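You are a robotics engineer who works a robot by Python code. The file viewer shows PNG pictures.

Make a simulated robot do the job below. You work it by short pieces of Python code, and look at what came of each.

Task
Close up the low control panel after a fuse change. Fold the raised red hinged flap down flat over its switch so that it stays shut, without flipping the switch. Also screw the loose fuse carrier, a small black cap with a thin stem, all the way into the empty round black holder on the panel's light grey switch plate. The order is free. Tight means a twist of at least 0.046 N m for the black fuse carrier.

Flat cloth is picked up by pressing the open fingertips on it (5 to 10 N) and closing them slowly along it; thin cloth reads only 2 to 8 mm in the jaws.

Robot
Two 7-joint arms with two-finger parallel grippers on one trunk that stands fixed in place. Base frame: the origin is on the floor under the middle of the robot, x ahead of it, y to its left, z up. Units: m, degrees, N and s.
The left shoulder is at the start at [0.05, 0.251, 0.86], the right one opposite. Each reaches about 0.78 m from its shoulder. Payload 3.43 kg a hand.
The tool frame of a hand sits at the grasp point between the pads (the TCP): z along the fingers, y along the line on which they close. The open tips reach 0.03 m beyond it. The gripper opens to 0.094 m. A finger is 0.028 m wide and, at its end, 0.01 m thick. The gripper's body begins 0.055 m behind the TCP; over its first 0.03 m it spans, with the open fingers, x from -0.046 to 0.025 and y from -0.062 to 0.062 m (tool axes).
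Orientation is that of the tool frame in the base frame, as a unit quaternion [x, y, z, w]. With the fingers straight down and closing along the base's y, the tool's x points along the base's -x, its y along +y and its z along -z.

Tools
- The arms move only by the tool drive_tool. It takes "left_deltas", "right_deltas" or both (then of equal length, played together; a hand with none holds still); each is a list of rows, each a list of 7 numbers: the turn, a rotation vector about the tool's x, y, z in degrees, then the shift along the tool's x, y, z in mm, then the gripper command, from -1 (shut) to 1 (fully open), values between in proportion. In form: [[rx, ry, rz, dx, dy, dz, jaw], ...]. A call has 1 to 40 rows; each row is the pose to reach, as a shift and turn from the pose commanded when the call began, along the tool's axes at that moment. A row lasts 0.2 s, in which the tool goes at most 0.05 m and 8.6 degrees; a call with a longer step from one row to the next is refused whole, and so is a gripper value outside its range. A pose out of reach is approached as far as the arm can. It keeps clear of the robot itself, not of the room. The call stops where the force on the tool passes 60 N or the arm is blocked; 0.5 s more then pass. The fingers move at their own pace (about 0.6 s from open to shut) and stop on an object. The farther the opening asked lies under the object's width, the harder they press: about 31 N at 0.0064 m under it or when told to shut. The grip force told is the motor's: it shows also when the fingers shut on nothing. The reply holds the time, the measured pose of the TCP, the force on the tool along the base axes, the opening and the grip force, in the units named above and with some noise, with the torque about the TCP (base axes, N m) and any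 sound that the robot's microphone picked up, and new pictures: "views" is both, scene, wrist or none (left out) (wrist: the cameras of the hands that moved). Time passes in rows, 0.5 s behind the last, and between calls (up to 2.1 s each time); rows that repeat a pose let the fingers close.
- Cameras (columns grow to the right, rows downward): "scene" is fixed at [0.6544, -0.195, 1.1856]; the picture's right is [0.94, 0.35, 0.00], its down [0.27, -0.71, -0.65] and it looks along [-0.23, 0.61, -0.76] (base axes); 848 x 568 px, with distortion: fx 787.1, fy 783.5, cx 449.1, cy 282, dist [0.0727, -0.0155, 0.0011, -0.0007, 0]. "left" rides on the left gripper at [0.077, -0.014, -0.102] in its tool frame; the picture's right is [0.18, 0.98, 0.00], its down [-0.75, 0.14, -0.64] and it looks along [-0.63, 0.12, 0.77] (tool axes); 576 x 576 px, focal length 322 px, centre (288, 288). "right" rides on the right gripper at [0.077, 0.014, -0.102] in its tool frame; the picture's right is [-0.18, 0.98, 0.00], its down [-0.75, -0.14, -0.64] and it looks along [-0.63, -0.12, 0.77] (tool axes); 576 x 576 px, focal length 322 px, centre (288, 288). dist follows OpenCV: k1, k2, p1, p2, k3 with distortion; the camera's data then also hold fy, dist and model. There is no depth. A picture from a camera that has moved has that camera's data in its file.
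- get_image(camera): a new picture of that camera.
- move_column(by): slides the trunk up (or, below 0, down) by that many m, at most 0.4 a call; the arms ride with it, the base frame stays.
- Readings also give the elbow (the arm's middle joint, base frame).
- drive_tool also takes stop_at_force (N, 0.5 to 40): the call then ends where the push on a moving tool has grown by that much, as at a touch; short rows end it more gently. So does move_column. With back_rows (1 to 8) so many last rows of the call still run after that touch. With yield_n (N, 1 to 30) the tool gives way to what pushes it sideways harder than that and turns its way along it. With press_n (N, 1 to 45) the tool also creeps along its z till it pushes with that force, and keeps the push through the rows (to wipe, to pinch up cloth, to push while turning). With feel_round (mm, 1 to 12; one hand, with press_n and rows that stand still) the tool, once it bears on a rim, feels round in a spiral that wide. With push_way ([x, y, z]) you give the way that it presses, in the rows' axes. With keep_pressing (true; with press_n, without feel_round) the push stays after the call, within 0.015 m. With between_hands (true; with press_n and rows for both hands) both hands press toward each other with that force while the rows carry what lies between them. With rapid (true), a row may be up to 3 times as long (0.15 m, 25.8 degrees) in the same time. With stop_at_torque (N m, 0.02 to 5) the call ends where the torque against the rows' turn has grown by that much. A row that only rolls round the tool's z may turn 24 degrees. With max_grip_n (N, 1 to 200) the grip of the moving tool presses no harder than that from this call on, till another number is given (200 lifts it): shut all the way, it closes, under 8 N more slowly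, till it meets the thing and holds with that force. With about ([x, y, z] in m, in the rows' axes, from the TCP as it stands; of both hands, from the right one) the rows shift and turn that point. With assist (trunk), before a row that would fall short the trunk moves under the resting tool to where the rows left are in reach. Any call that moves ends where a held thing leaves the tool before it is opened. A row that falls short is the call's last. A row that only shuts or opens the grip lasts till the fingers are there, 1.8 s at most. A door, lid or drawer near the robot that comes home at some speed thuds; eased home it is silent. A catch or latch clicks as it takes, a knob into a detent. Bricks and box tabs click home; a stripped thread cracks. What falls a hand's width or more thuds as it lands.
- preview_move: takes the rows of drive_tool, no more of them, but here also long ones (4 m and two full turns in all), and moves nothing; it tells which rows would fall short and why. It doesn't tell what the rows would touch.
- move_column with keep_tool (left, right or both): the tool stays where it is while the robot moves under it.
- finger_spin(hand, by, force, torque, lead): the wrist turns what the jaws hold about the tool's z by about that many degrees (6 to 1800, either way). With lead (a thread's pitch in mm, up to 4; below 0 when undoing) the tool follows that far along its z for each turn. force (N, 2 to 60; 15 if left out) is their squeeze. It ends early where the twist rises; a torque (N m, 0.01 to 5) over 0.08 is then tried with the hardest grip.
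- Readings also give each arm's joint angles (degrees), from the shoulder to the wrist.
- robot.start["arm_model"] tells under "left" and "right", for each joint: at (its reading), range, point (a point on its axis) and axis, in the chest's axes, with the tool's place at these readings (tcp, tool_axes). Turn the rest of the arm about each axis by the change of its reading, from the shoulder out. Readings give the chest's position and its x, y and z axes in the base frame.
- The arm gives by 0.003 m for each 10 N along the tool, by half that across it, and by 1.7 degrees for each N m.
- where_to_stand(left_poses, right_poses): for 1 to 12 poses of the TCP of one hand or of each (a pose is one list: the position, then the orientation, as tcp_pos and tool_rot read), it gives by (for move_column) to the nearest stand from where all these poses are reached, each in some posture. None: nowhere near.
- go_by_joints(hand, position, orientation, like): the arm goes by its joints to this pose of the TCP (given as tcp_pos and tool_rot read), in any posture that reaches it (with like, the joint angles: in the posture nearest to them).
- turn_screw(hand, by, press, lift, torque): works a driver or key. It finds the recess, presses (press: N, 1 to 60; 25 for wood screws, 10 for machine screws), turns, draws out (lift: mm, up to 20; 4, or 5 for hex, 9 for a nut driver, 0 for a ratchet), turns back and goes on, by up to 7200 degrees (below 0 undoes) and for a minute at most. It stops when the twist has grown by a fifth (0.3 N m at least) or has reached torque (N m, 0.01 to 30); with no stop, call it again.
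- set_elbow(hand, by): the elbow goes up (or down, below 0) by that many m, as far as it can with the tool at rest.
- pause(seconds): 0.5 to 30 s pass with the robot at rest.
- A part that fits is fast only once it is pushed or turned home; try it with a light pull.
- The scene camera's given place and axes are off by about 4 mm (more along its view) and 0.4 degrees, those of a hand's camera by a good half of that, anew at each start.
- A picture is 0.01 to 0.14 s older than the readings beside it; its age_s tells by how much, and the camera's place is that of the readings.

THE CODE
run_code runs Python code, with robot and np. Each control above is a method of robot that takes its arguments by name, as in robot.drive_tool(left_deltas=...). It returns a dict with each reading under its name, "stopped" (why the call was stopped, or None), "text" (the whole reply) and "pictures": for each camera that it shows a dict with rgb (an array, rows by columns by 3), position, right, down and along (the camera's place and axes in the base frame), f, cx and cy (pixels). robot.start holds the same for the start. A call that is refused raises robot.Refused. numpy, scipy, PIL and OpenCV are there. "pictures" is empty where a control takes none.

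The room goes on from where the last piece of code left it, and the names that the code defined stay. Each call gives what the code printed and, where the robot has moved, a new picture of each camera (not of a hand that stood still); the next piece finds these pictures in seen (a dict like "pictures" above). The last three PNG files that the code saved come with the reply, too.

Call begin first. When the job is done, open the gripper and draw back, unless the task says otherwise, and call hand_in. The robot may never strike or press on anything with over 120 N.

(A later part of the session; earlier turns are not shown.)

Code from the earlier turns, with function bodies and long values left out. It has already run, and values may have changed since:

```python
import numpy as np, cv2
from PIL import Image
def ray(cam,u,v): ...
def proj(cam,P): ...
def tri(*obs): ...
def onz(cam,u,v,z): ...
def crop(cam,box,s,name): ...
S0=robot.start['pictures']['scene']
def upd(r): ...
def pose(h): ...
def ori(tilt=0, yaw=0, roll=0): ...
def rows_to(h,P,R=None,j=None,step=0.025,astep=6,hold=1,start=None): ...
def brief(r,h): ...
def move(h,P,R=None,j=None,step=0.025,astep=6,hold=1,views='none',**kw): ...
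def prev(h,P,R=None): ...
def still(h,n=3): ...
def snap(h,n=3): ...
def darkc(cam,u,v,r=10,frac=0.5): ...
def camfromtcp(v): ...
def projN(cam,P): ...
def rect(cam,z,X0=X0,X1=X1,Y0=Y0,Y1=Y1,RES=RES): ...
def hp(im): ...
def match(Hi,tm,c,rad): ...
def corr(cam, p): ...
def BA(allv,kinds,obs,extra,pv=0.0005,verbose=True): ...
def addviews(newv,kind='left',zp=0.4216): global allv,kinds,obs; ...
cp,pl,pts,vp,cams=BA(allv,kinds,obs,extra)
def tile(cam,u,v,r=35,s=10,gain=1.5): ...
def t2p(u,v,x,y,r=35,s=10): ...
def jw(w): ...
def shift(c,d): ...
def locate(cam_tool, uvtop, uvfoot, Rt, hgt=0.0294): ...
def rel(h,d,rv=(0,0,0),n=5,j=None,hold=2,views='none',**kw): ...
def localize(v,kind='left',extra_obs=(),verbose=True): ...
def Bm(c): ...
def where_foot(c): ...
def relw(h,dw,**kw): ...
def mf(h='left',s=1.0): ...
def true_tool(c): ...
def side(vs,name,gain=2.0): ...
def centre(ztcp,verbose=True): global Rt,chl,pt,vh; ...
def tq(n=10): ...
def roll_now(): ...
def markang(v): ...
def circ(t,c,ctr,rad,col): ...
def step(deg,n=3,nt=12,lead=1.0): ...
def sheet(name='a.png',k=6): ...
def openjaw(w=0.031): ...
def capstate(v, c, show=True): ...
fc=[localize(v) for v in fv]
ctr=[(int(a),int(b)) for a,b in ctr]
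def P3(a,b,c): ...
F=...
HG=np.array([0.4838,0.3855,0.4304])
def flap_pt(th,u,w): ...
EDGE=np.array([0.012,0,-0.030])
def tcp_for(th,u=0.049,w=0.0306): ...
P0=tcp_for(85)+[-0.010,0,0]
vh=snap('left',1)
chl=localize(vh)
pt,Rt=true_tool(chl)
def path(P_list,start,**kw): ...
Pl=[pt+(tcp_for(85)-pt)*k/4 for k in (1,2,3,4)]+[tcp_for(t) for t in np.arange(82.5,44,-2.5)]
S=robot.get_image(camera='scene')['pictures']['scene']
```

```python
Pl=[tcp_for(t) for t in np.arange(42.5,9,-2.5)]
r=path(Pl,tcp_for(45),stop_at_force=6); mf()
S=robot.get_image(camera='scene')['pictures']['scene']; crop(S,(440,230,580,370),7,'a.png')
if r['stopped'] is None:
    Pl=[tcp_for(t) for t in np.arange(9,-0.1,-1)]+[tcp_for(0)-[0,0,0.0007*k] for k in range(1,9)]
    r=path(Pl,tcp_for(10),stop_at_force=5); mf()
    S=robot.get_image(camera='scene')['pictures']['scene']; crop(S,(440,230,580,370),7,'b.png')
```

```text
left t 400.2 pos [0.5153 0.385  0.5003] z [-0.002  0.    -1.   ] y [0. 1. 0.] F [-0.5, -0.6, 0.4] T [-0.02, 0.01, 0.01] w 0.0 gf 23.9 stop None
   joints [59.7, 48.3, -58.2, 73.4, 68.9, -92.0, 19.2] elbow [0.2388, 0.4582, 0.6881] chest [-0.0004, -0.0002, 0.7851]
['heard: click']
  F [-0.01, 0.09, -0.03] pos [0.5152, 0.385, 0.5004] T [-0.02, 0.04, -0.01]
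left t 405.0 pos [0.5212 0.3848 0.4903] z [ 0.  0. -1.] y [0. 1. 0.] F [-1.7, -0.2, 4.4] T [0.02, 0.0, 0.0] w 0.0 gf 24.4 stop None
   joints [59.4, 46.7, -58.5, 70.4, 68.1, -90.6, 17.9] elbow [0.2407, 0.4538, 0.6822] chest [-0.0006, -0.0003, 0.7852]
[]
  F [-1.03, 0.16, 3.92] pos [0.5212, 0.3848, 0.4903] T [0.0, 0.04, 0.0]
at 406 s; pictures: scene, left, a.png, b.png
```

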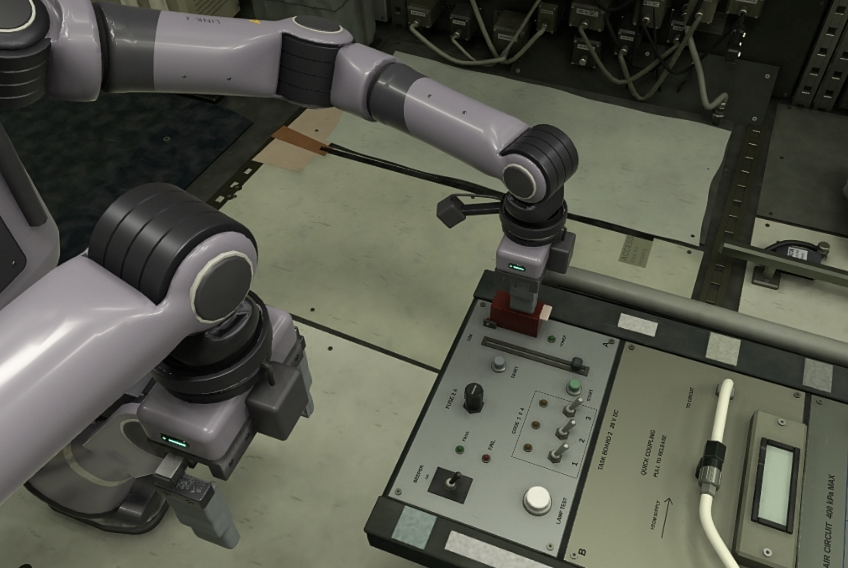

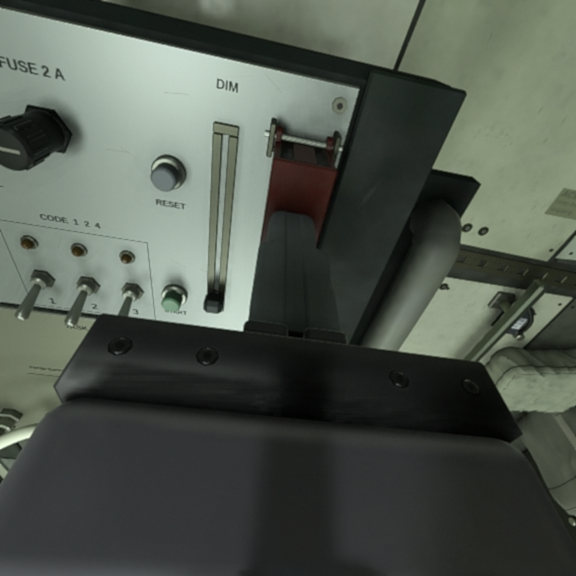

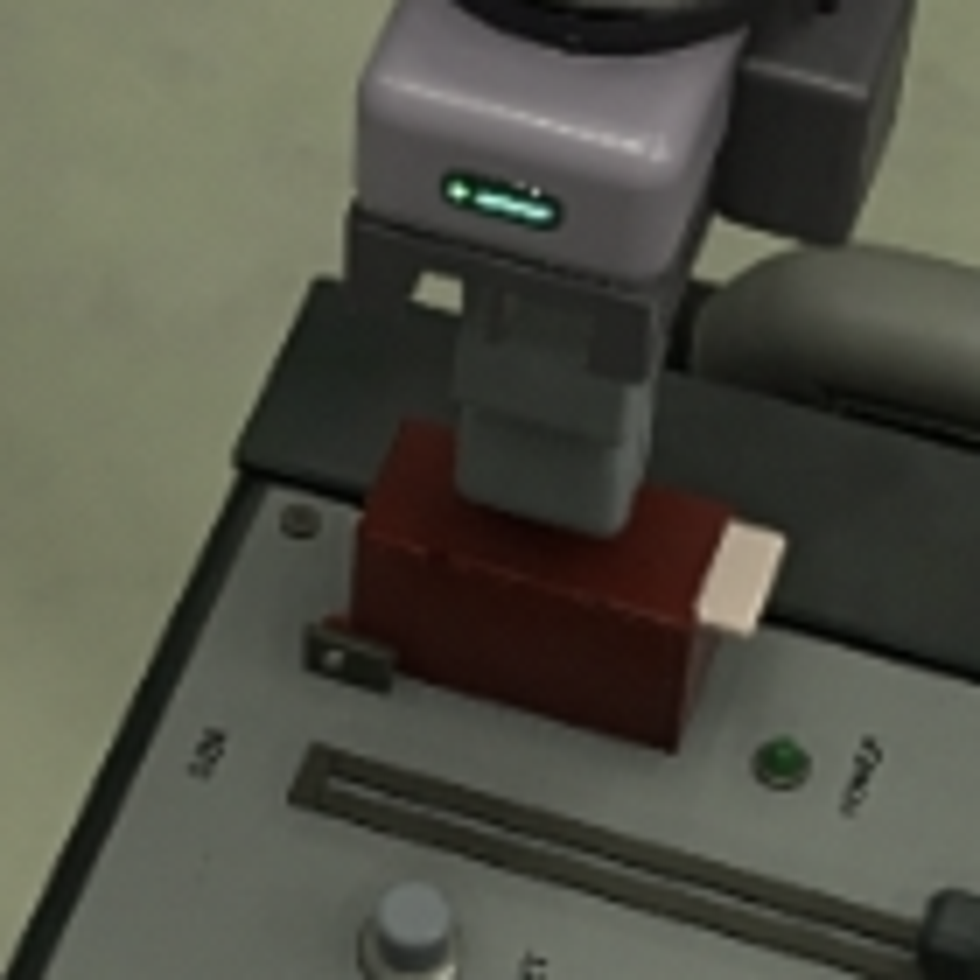

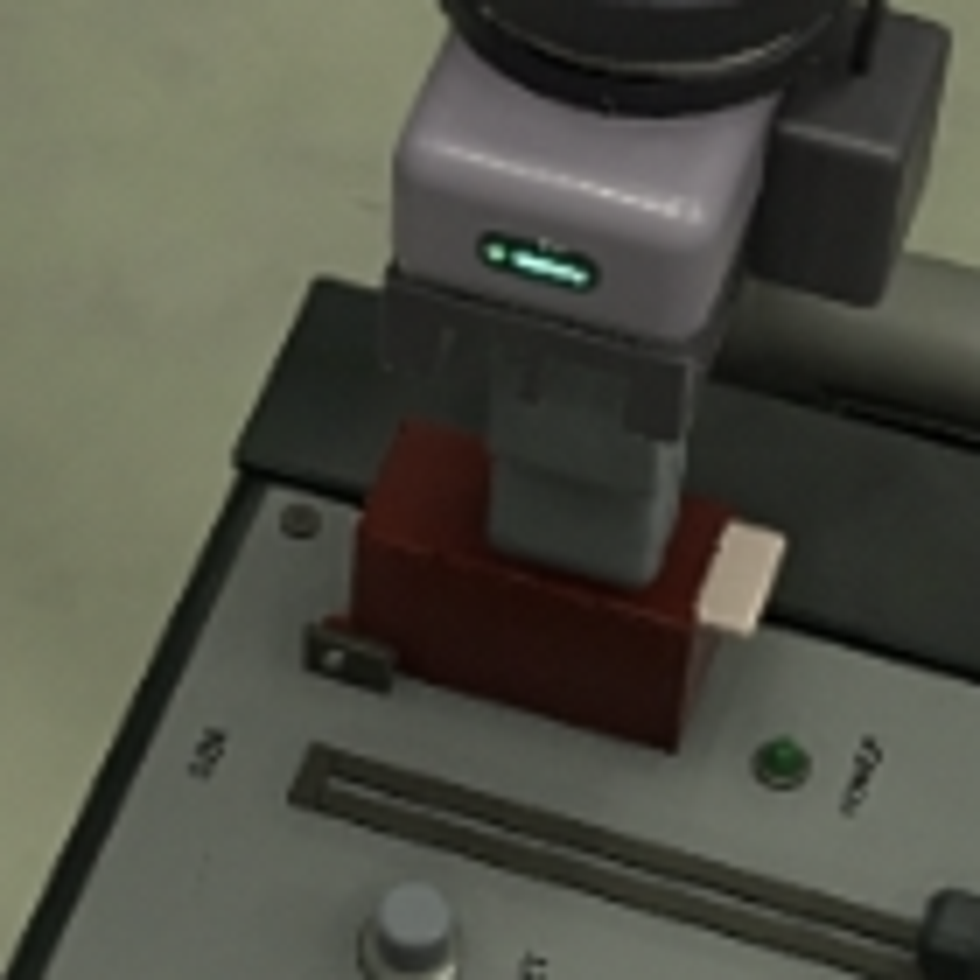

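```python
relw('left',[0,0,60],n=6)
move('left',[0.50,0.375,0.56],ori(0),j=1.0,hold=4,max_grip_n=200)
move('left',[0.49,0.375,0.555],ori(70),astep=5)
move('left',[0.495,0.385,0.512],ori(76),step=0.008,stop_at_force=4,hold=2)
vf=snap('left',1); cf=corr(vf,cp['left']); print(cf['position'])
u,v_=projN(cf,[0.51,0.3855,0.442])
t=tile(vf,u,v_,r=80,s=6,gain=2.2).copy()
p=(projN(cf,F['tip'][0])-[int(u)-80,int(v_)-80]+.5)*6-.5; print(p)
cv2.circle(t,(int(p[0]),int(p[1])),4,(0,255,0),-1)
Image.fromarray(np.ascontiguousarray(t[::-1,::-1])).save('a.png')
move('left',[0.495,0.385,0.54],ori(76),step=0.01)
move('left',[0.50,0.262,0.54],ori(78))
move('left',[0.505,0.262,0.500],ori(78),step=0.008,stop_at_force=4,hold=2)
vs2=snap('left',1); side(vs2,'b.png')
move('left',[0.49,0.262,0.56],ori(78),step=0.012)
```

```text
left t 407.7 pos [0.521  0.3872 0.5467] z [ 0.  0. -1.] y [0. 1. 0.] F [-0.3, 0.5, 0.5] T [-0.01, -0.01, 0.02] w 0.0 gf 24.3 stop None
   joints [65.1, 48.6, -58.1, 73.7, 70.8, -97.2, 19.4] elbow [0.2436, 0.4633, 0.7074] chest [-0.0001, 0.0006, 0.7862]
left t 409.0 pos [0.5006 0.3715 0.5602] z [ 0.002  0.    -1.   ] y [0. 1. 0.] F [-0.7, 0.4, 0.7] T [-0.02, 0.0, 0.01] w 0.0939 gf 0.1 stop None
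   joints [64.0, 51.7, -56.9, 82.3, 72.3, -99.3, 24.6] elbow [0.2326, 0.4725, 0.7119] chest [-0.0001, 0.0006, 0.7862]
left t 412.2 pos [0.4893 0.3758 0.554 ] z [ 0.94    0.0005 -0.3412] y [0.0005 1.     0.0028] F [-0.4, 0.4, -0.1] T [-0.02, 0.01, 0.0] w 0.0939 gf 0.1 stop None
   joints [20.2, 76.9, -48.4, 118.5, -14.9, -37.9, 92.9] elbow [0.0874, 0.5392, 0.7148] chest [-0.0001, 0.0006, 0.7865]
left t 414.6 pos [0.4952 0.3843 0.5119] z [ 0.97   -0.0032 -0.2429] y [ 0.0025  1.     -0.0032] F [-0.3, -0.3, 1.0] T [0.0, -0.01, 0.02] w 0.0939 gf 0.1 stop None
   joints [11.0, 69.7, -44.7, 109.4, -38.6, -34.5, 108.2] elbow [0.0847, 0.5247, 0.6739] chest [-0.0001, 0.0006, 0.7864]
[0.3698 0.3713 0.4607]
[425.7491 681.0787]
left t 416.0 pos [0.4956 0.3869 0.5406] z [ 0.9704 -0.0044 -0.2414] y [ 0.004   1.     -0.0019] F [-0.2, 0.4, 0.0] T [-0.01, 0.0, 0.0] w 0.0939 gf 0.1 stop None
   joints [12.7, 73.7, -44.0, 113.5, -32.3, -35.4, 105.1] elbow [0.0874, 0.5339, 0.6935] chest [-0.0001, 0.0006, 0.7864]
left t 417.4 pos [0.5003 0.2603 0.5402] z [ 0.9775  0.0016 -0.211 ] y [-0.0013  1.      0.0016] F [0.1, 1.0, -0.9] T [-0.01, 0.02, -0.03] w 0.0939 gf 0.2 stop None
   joints [20.3, 52.7, -51.4, 118.1, -29.6, -52.9, 84.6] elbow [0.1292, 0.4806, 0.6111] chest [-0.0001, 0.0006, 0.7866]
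left t 419.6 pos [0.5055 0.2623 0.4993] z [ 0.9775  0.     -0.211 ] y [0. 1. 0.] F [-0.7, 0.4, -0.5] T [-0.02, -0.01, 0.01] w 0.0939 gf 0.2 stop None
   joints [18.0, 49.8, -52.7, 110.9, -37.2, -48.8, 90.5] elbow [0.1256, 0.469, 0.5967] chest [-0.0001, 0.0006, 0.7867]
left t 421.7 pos [0.4886 0.2628 0.5594] z [ 0.979   0.0028 -0.2039] y [-0.0028  1.      0.0003] F [1.1, -0.5, -0.1] T [0.0, 0.01, -0.03] w 0.0939 gf 0.0 stop None
   joints [20.9, 56.1, -51.4, 123.2, -27.3, -55.6, 84.3] elbow [0.1265, 0.4906, 0.6232] chest [-0.0001, 0.0006, 0.7858]
at 422 s; pictures: scene, left, a.png, b.png
```

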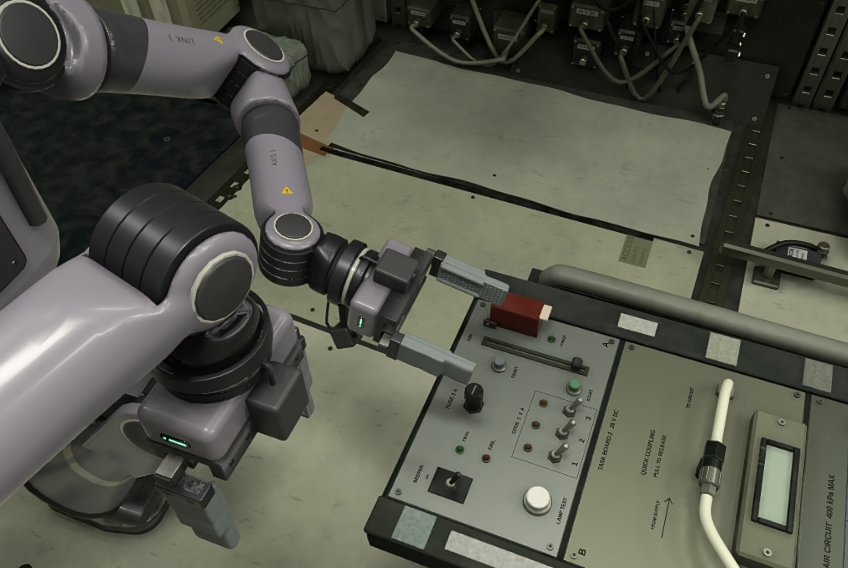

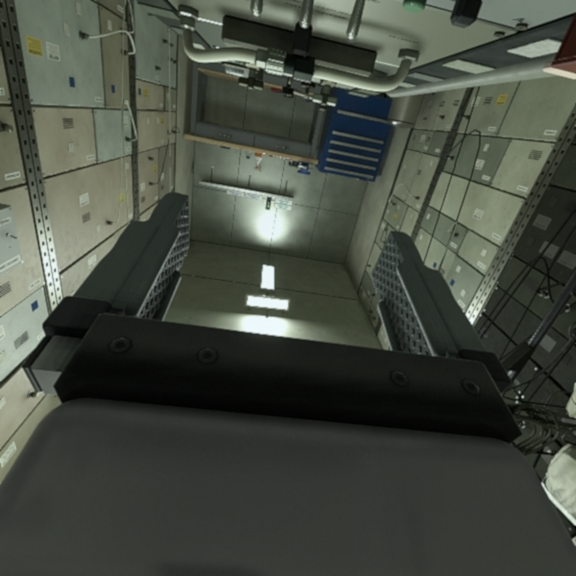

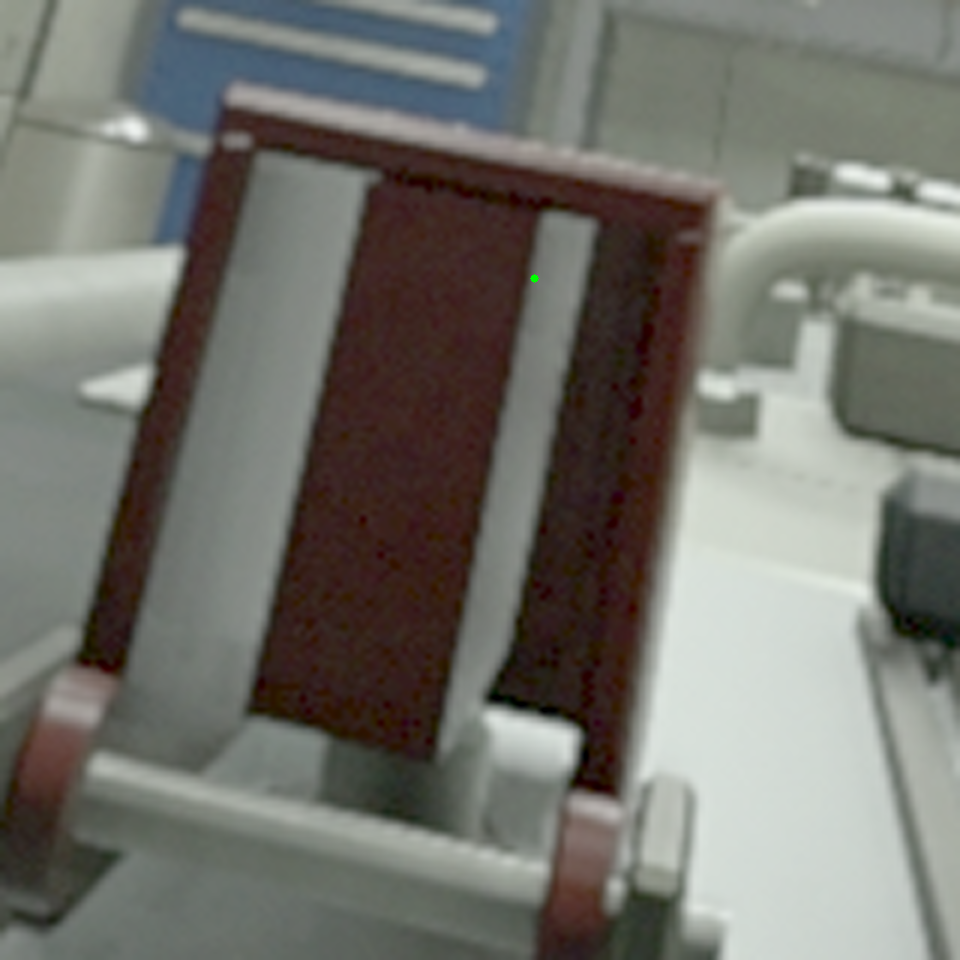

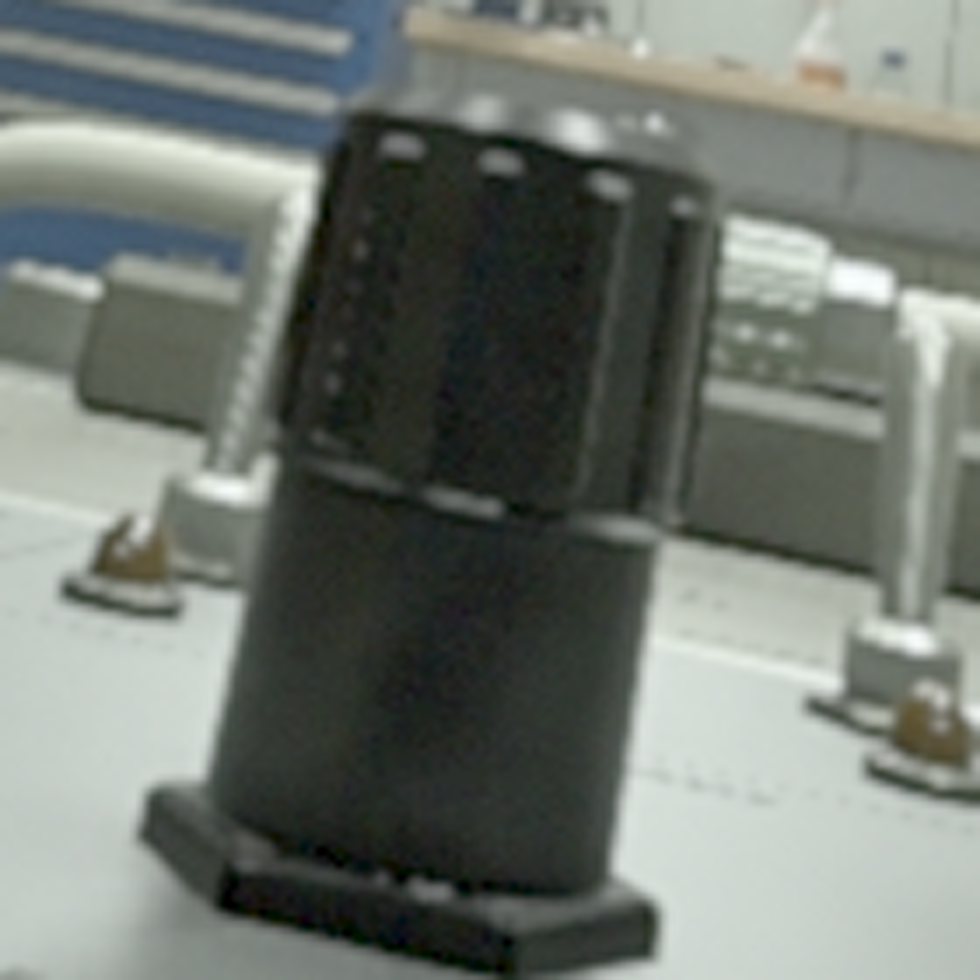

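```python
move('left',[0.49,0.40,0.55],ori(76))
tl_=[];vfs=[]
for y in (0.400,0.412):
    move('left',[0.50,y,0.505],ori(77),step=0.008,stop_at_force=4,hold=2)
    vf=snap('left',1); cf=corr(vf,cp['left']); print(cf['position']); vfs.append(vf)
    u,v_=projN(cf,[0.51,0.3855,0.442])
    t=tile(vf,u,v_,r=80,s=6,gain=2.2).copy()
    for P,col in ((F['tip'][0],(0,255,0)),([0.5135,0.3855,0.429],(0,255,255)),([0.503,0.3855,0.4523],(255,255,0))):
        p=(projN(cf,P)-[int(u)-80,int(v_)-80]+.5)*6-.5
        cv2.circle(t,(int(p[0]),int(p[1])),4,col,-1)
    tl_.append(np.ascontiguousarray(t[::-1,::-1]))
Image.fromarray(np.hstack(tl_)).save('inside.png')
move('left',[0.48,0.40,0.56],ori(76),step=0.012)
```

```text
left t 423.5 pos [0.4906 0.4014 0.5492] z [ 0.9704 -0.0028 -0.2414] y [ 0.0028  1.     -0.0003] F [-0.4, -0.4, 0.0] T [-0.04, 0.01, -0.01] w 0.0939 gf 0.1 stop None
   joints [11.5, 77.3, -42.9, 114.1, -33.2, -34.3, 108.6] elbow [0.0793, 0.5366, 0.7115] chest [-0.0001, 0.0006, 0.7859]
left t 425.9 pos [0.4996 0.3979 0.5059] z [ 0.9747  0.0028 -0.2235] y [-0.0028  1.      0.0003] F [-0.6, -0.6, 0.5] T [0.02, -0.03, 0.0] w 0.0939 gf 0.0 stop None
   joints [9.2, 68.5, -42.3, 106.0, -43.5, -32.3, 111.8] elbow [0.0855, 0.5258, 0.6684] chest [-0.0001, 0.0006, 0.7859]
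[0.3762 0.3846 0.4511]
left t 427.5 pos [0.5008 0.4122 0.505 ] z [ 0.9734  0.0012 -0.2289] y [-0.0016  1.     -0.0012] F [-0.5, 0.3, 0.1] T [-0.02, 0.0, 0.02] w 0.0939 gf 0.0 stop None
   joints [8.1, 69.8, -41.0, 104.5, -44.9, -30.0, 114.7] elbow [0.0784, 0.528, 0.6737] chest [-0.0001, 0.0006, 0.7859]
[0.3758 0.3968 0.451 ]
left t 429.6 pos [0.4784 0.3997 0.5602] z [ 0.9711 -0.0047 -0.2387] y [ 0.0037  1.     -0.0047] F [-0.5, 0.2, 0.4] T [0.0, 0.01, 0.0] w 0.0939 gf 0.0 stop None
   joints [7.6, 80.4, -39.9, 117.3, -33.6, -35.4, 110.7] elbow [0.073, 0.5445, 0.7248] chest [-0.0001, 0.0006, 0.7859]
at 430 s; pictures: scene, left, inside.png
```

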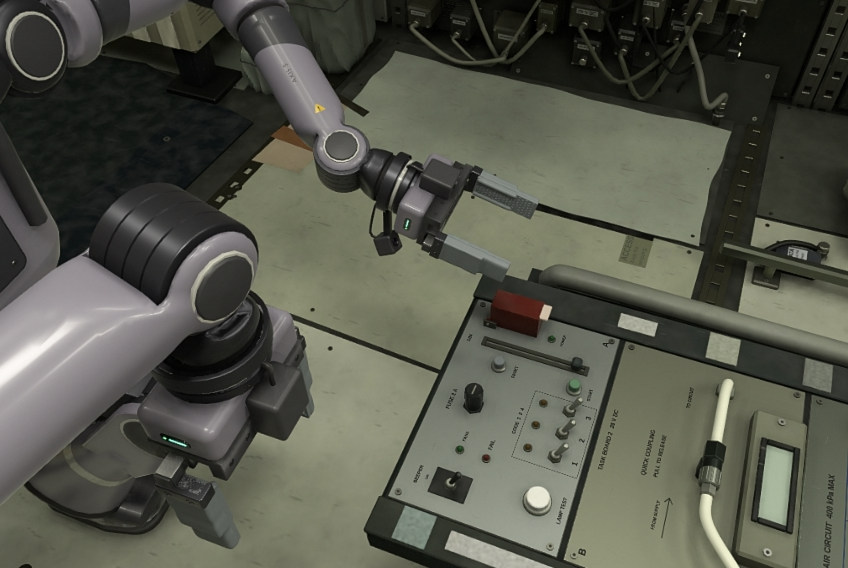

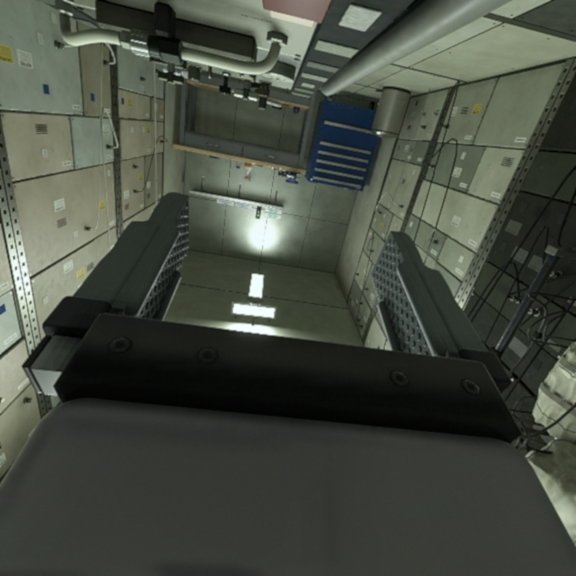

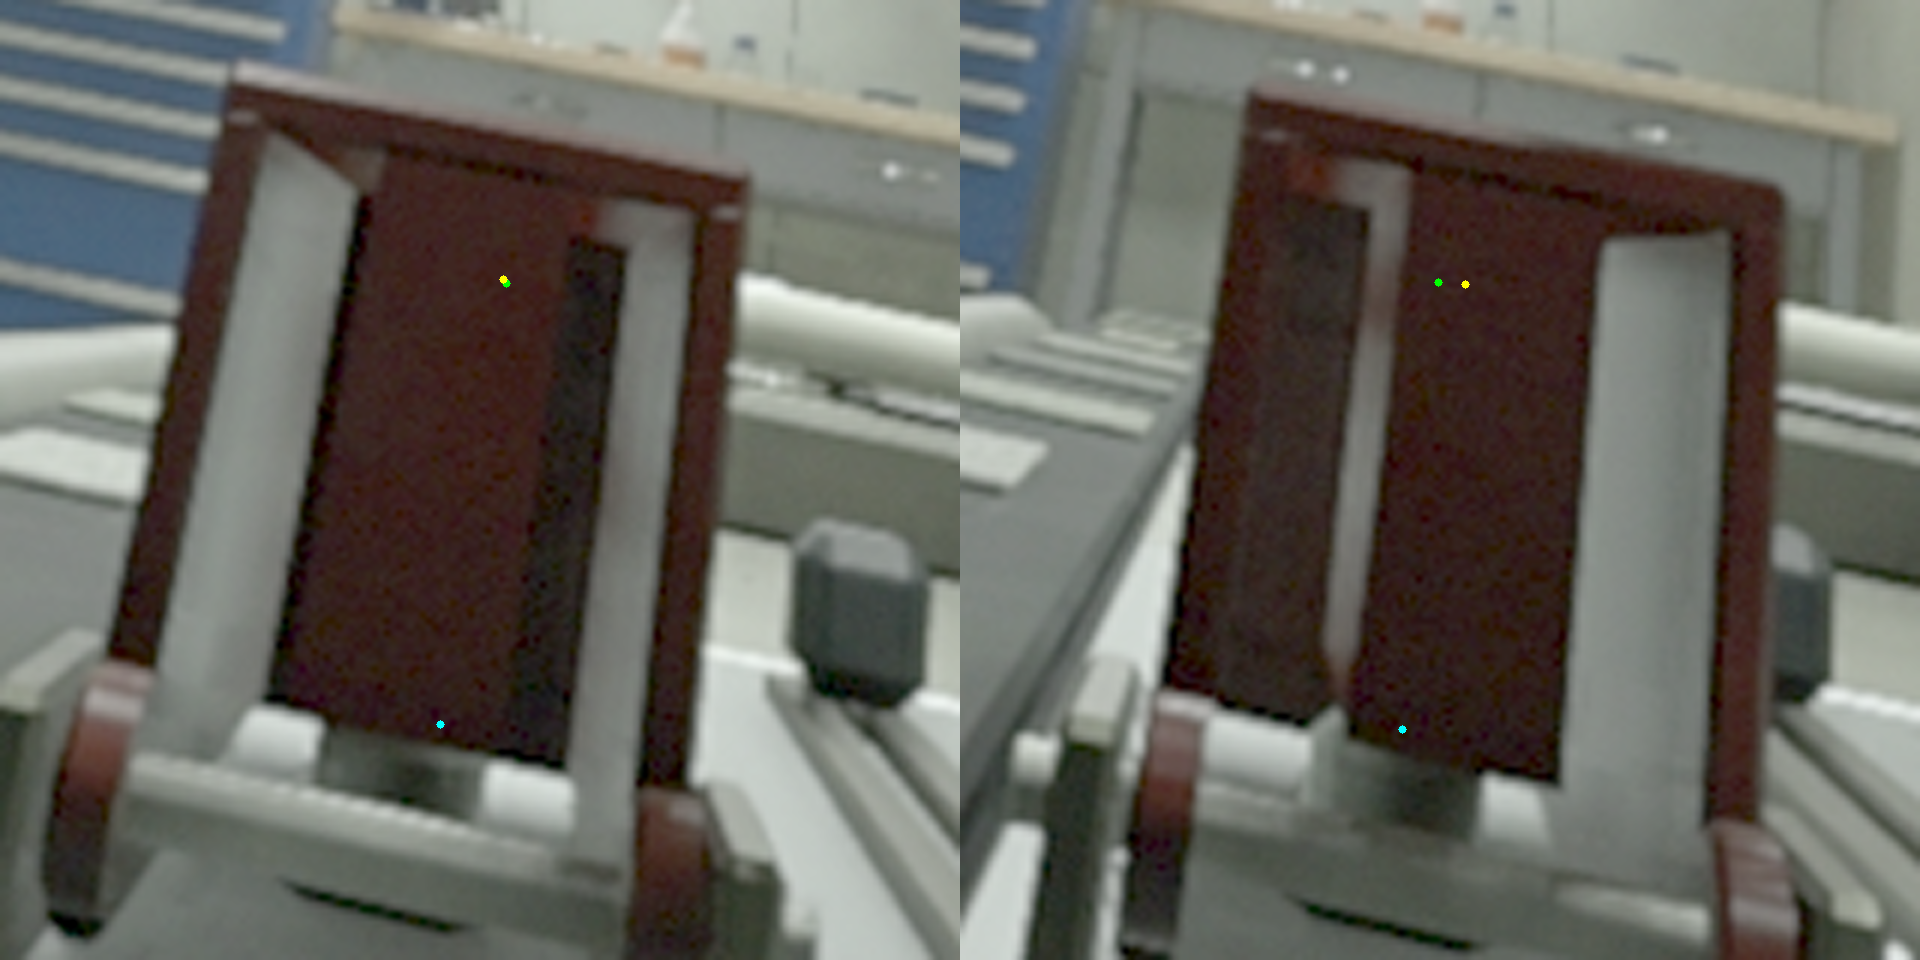

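```python
move('left',[0.44,0.40,0.62],ori(40))
move('left',[0.31,0.41,0.64],ori(0),j=1.0,hold=2)
upd(robot.pause(seconds=3))
S=robot.get_image(camera='scene')['pictures']['scene']
a=S0['rgb'][250:568,370:680];b=S['rgb'][250:568,370:680]
Image.fromarray(cv2.resize(np.hstack([a,b]),None,fx=3,fy=3,interpolation=cv2.INTER_CUBIC)).save('cmp.png')
```

```text
left t 431.5 pos [0.4402 0.4013 0.6204] z [ 0.6446  0.0044 -0.7645] y [-0.0033  1.      0.0031] F [0.9, 0.5, -0.4] T [0.0, 0.02, 0.01] w 0.0939 gf 0.0 stop None
   joints [25.3, 89.4, -29.2, 124.8, 60.3, -55.7, 44.3] elbow [0.0727, 0.5525, 0.7814] chest [-0.0001, 0.0006, 0.7859]
left t 433.6 pos [0.31   0.4094 0.6396] z [-0.002 -0.    -1.   ] y [-0.002  1.     0.   ] F [-0.3, -0.3, 0.2] T [0.01, 0.01, 0.01] w 0.0939 gf 0.1 stop None
   joints [28.7, 94.3, -21.3, 124.3, 97.6, -94.1, 32.9] elbow [0.061, 0.5501, 0.8047] chest [-0.0001, 0.0006, 0.7859]
at 437 s; pictures: scene, left, cmp.png
```

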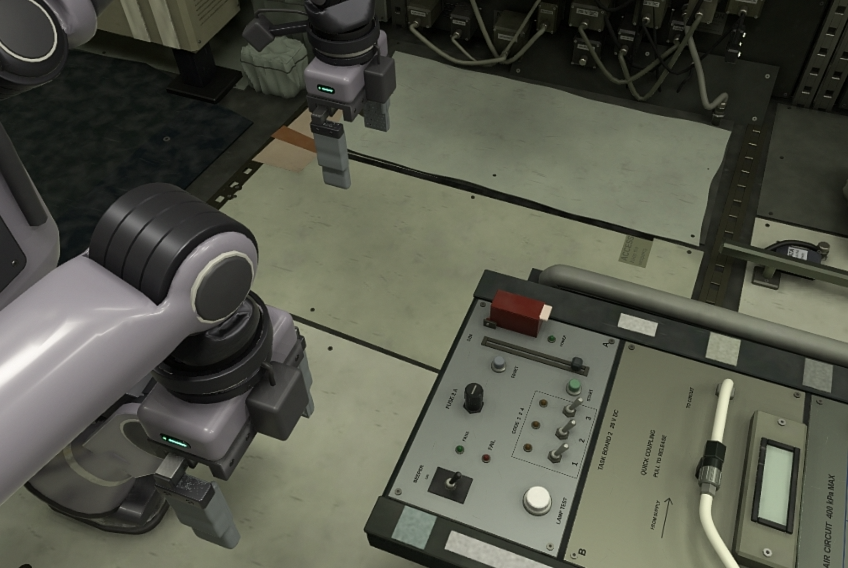

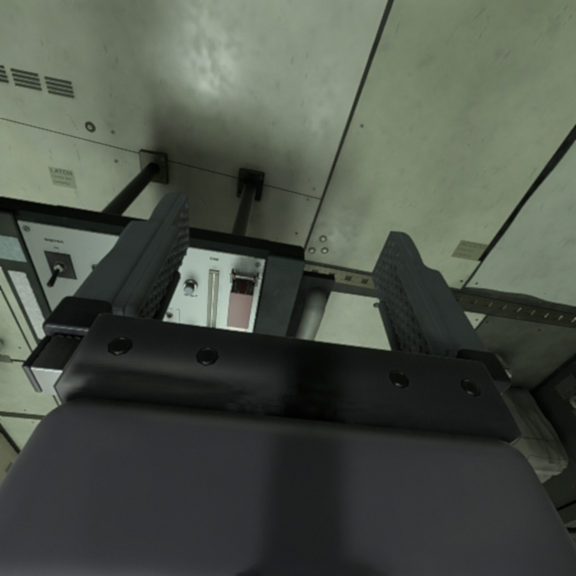

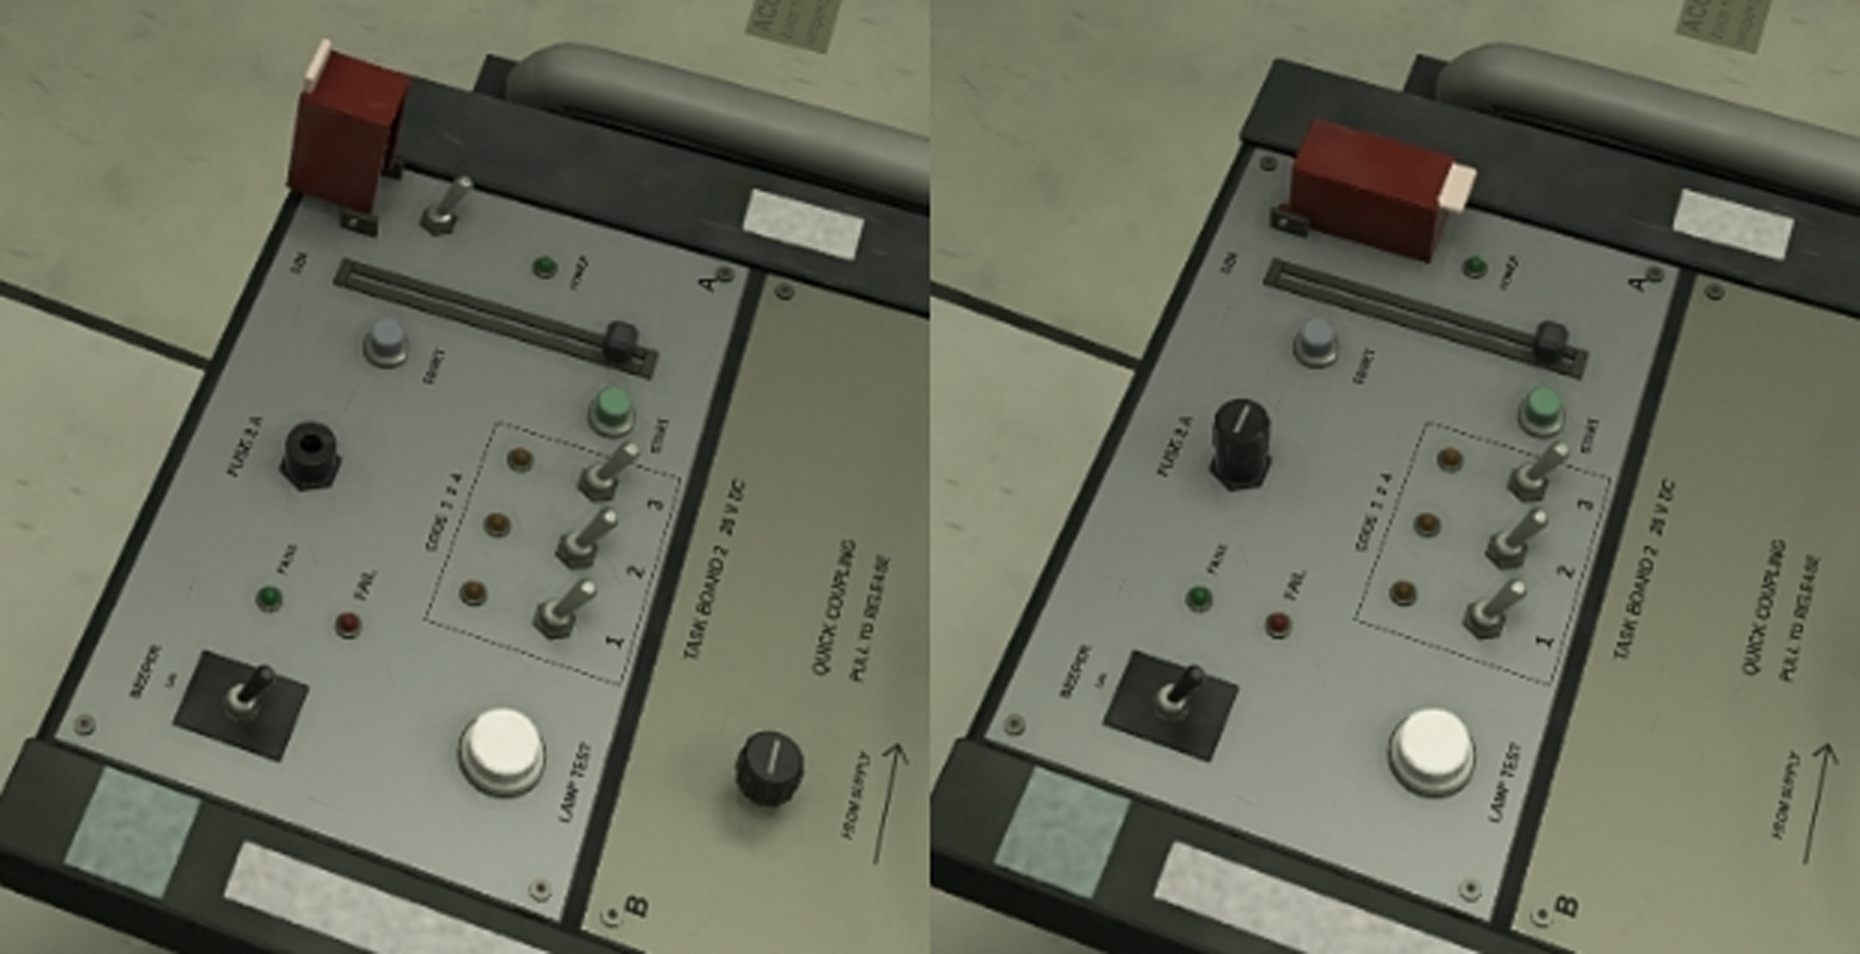

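Request:
hand_in()

```text
Handed in.
```

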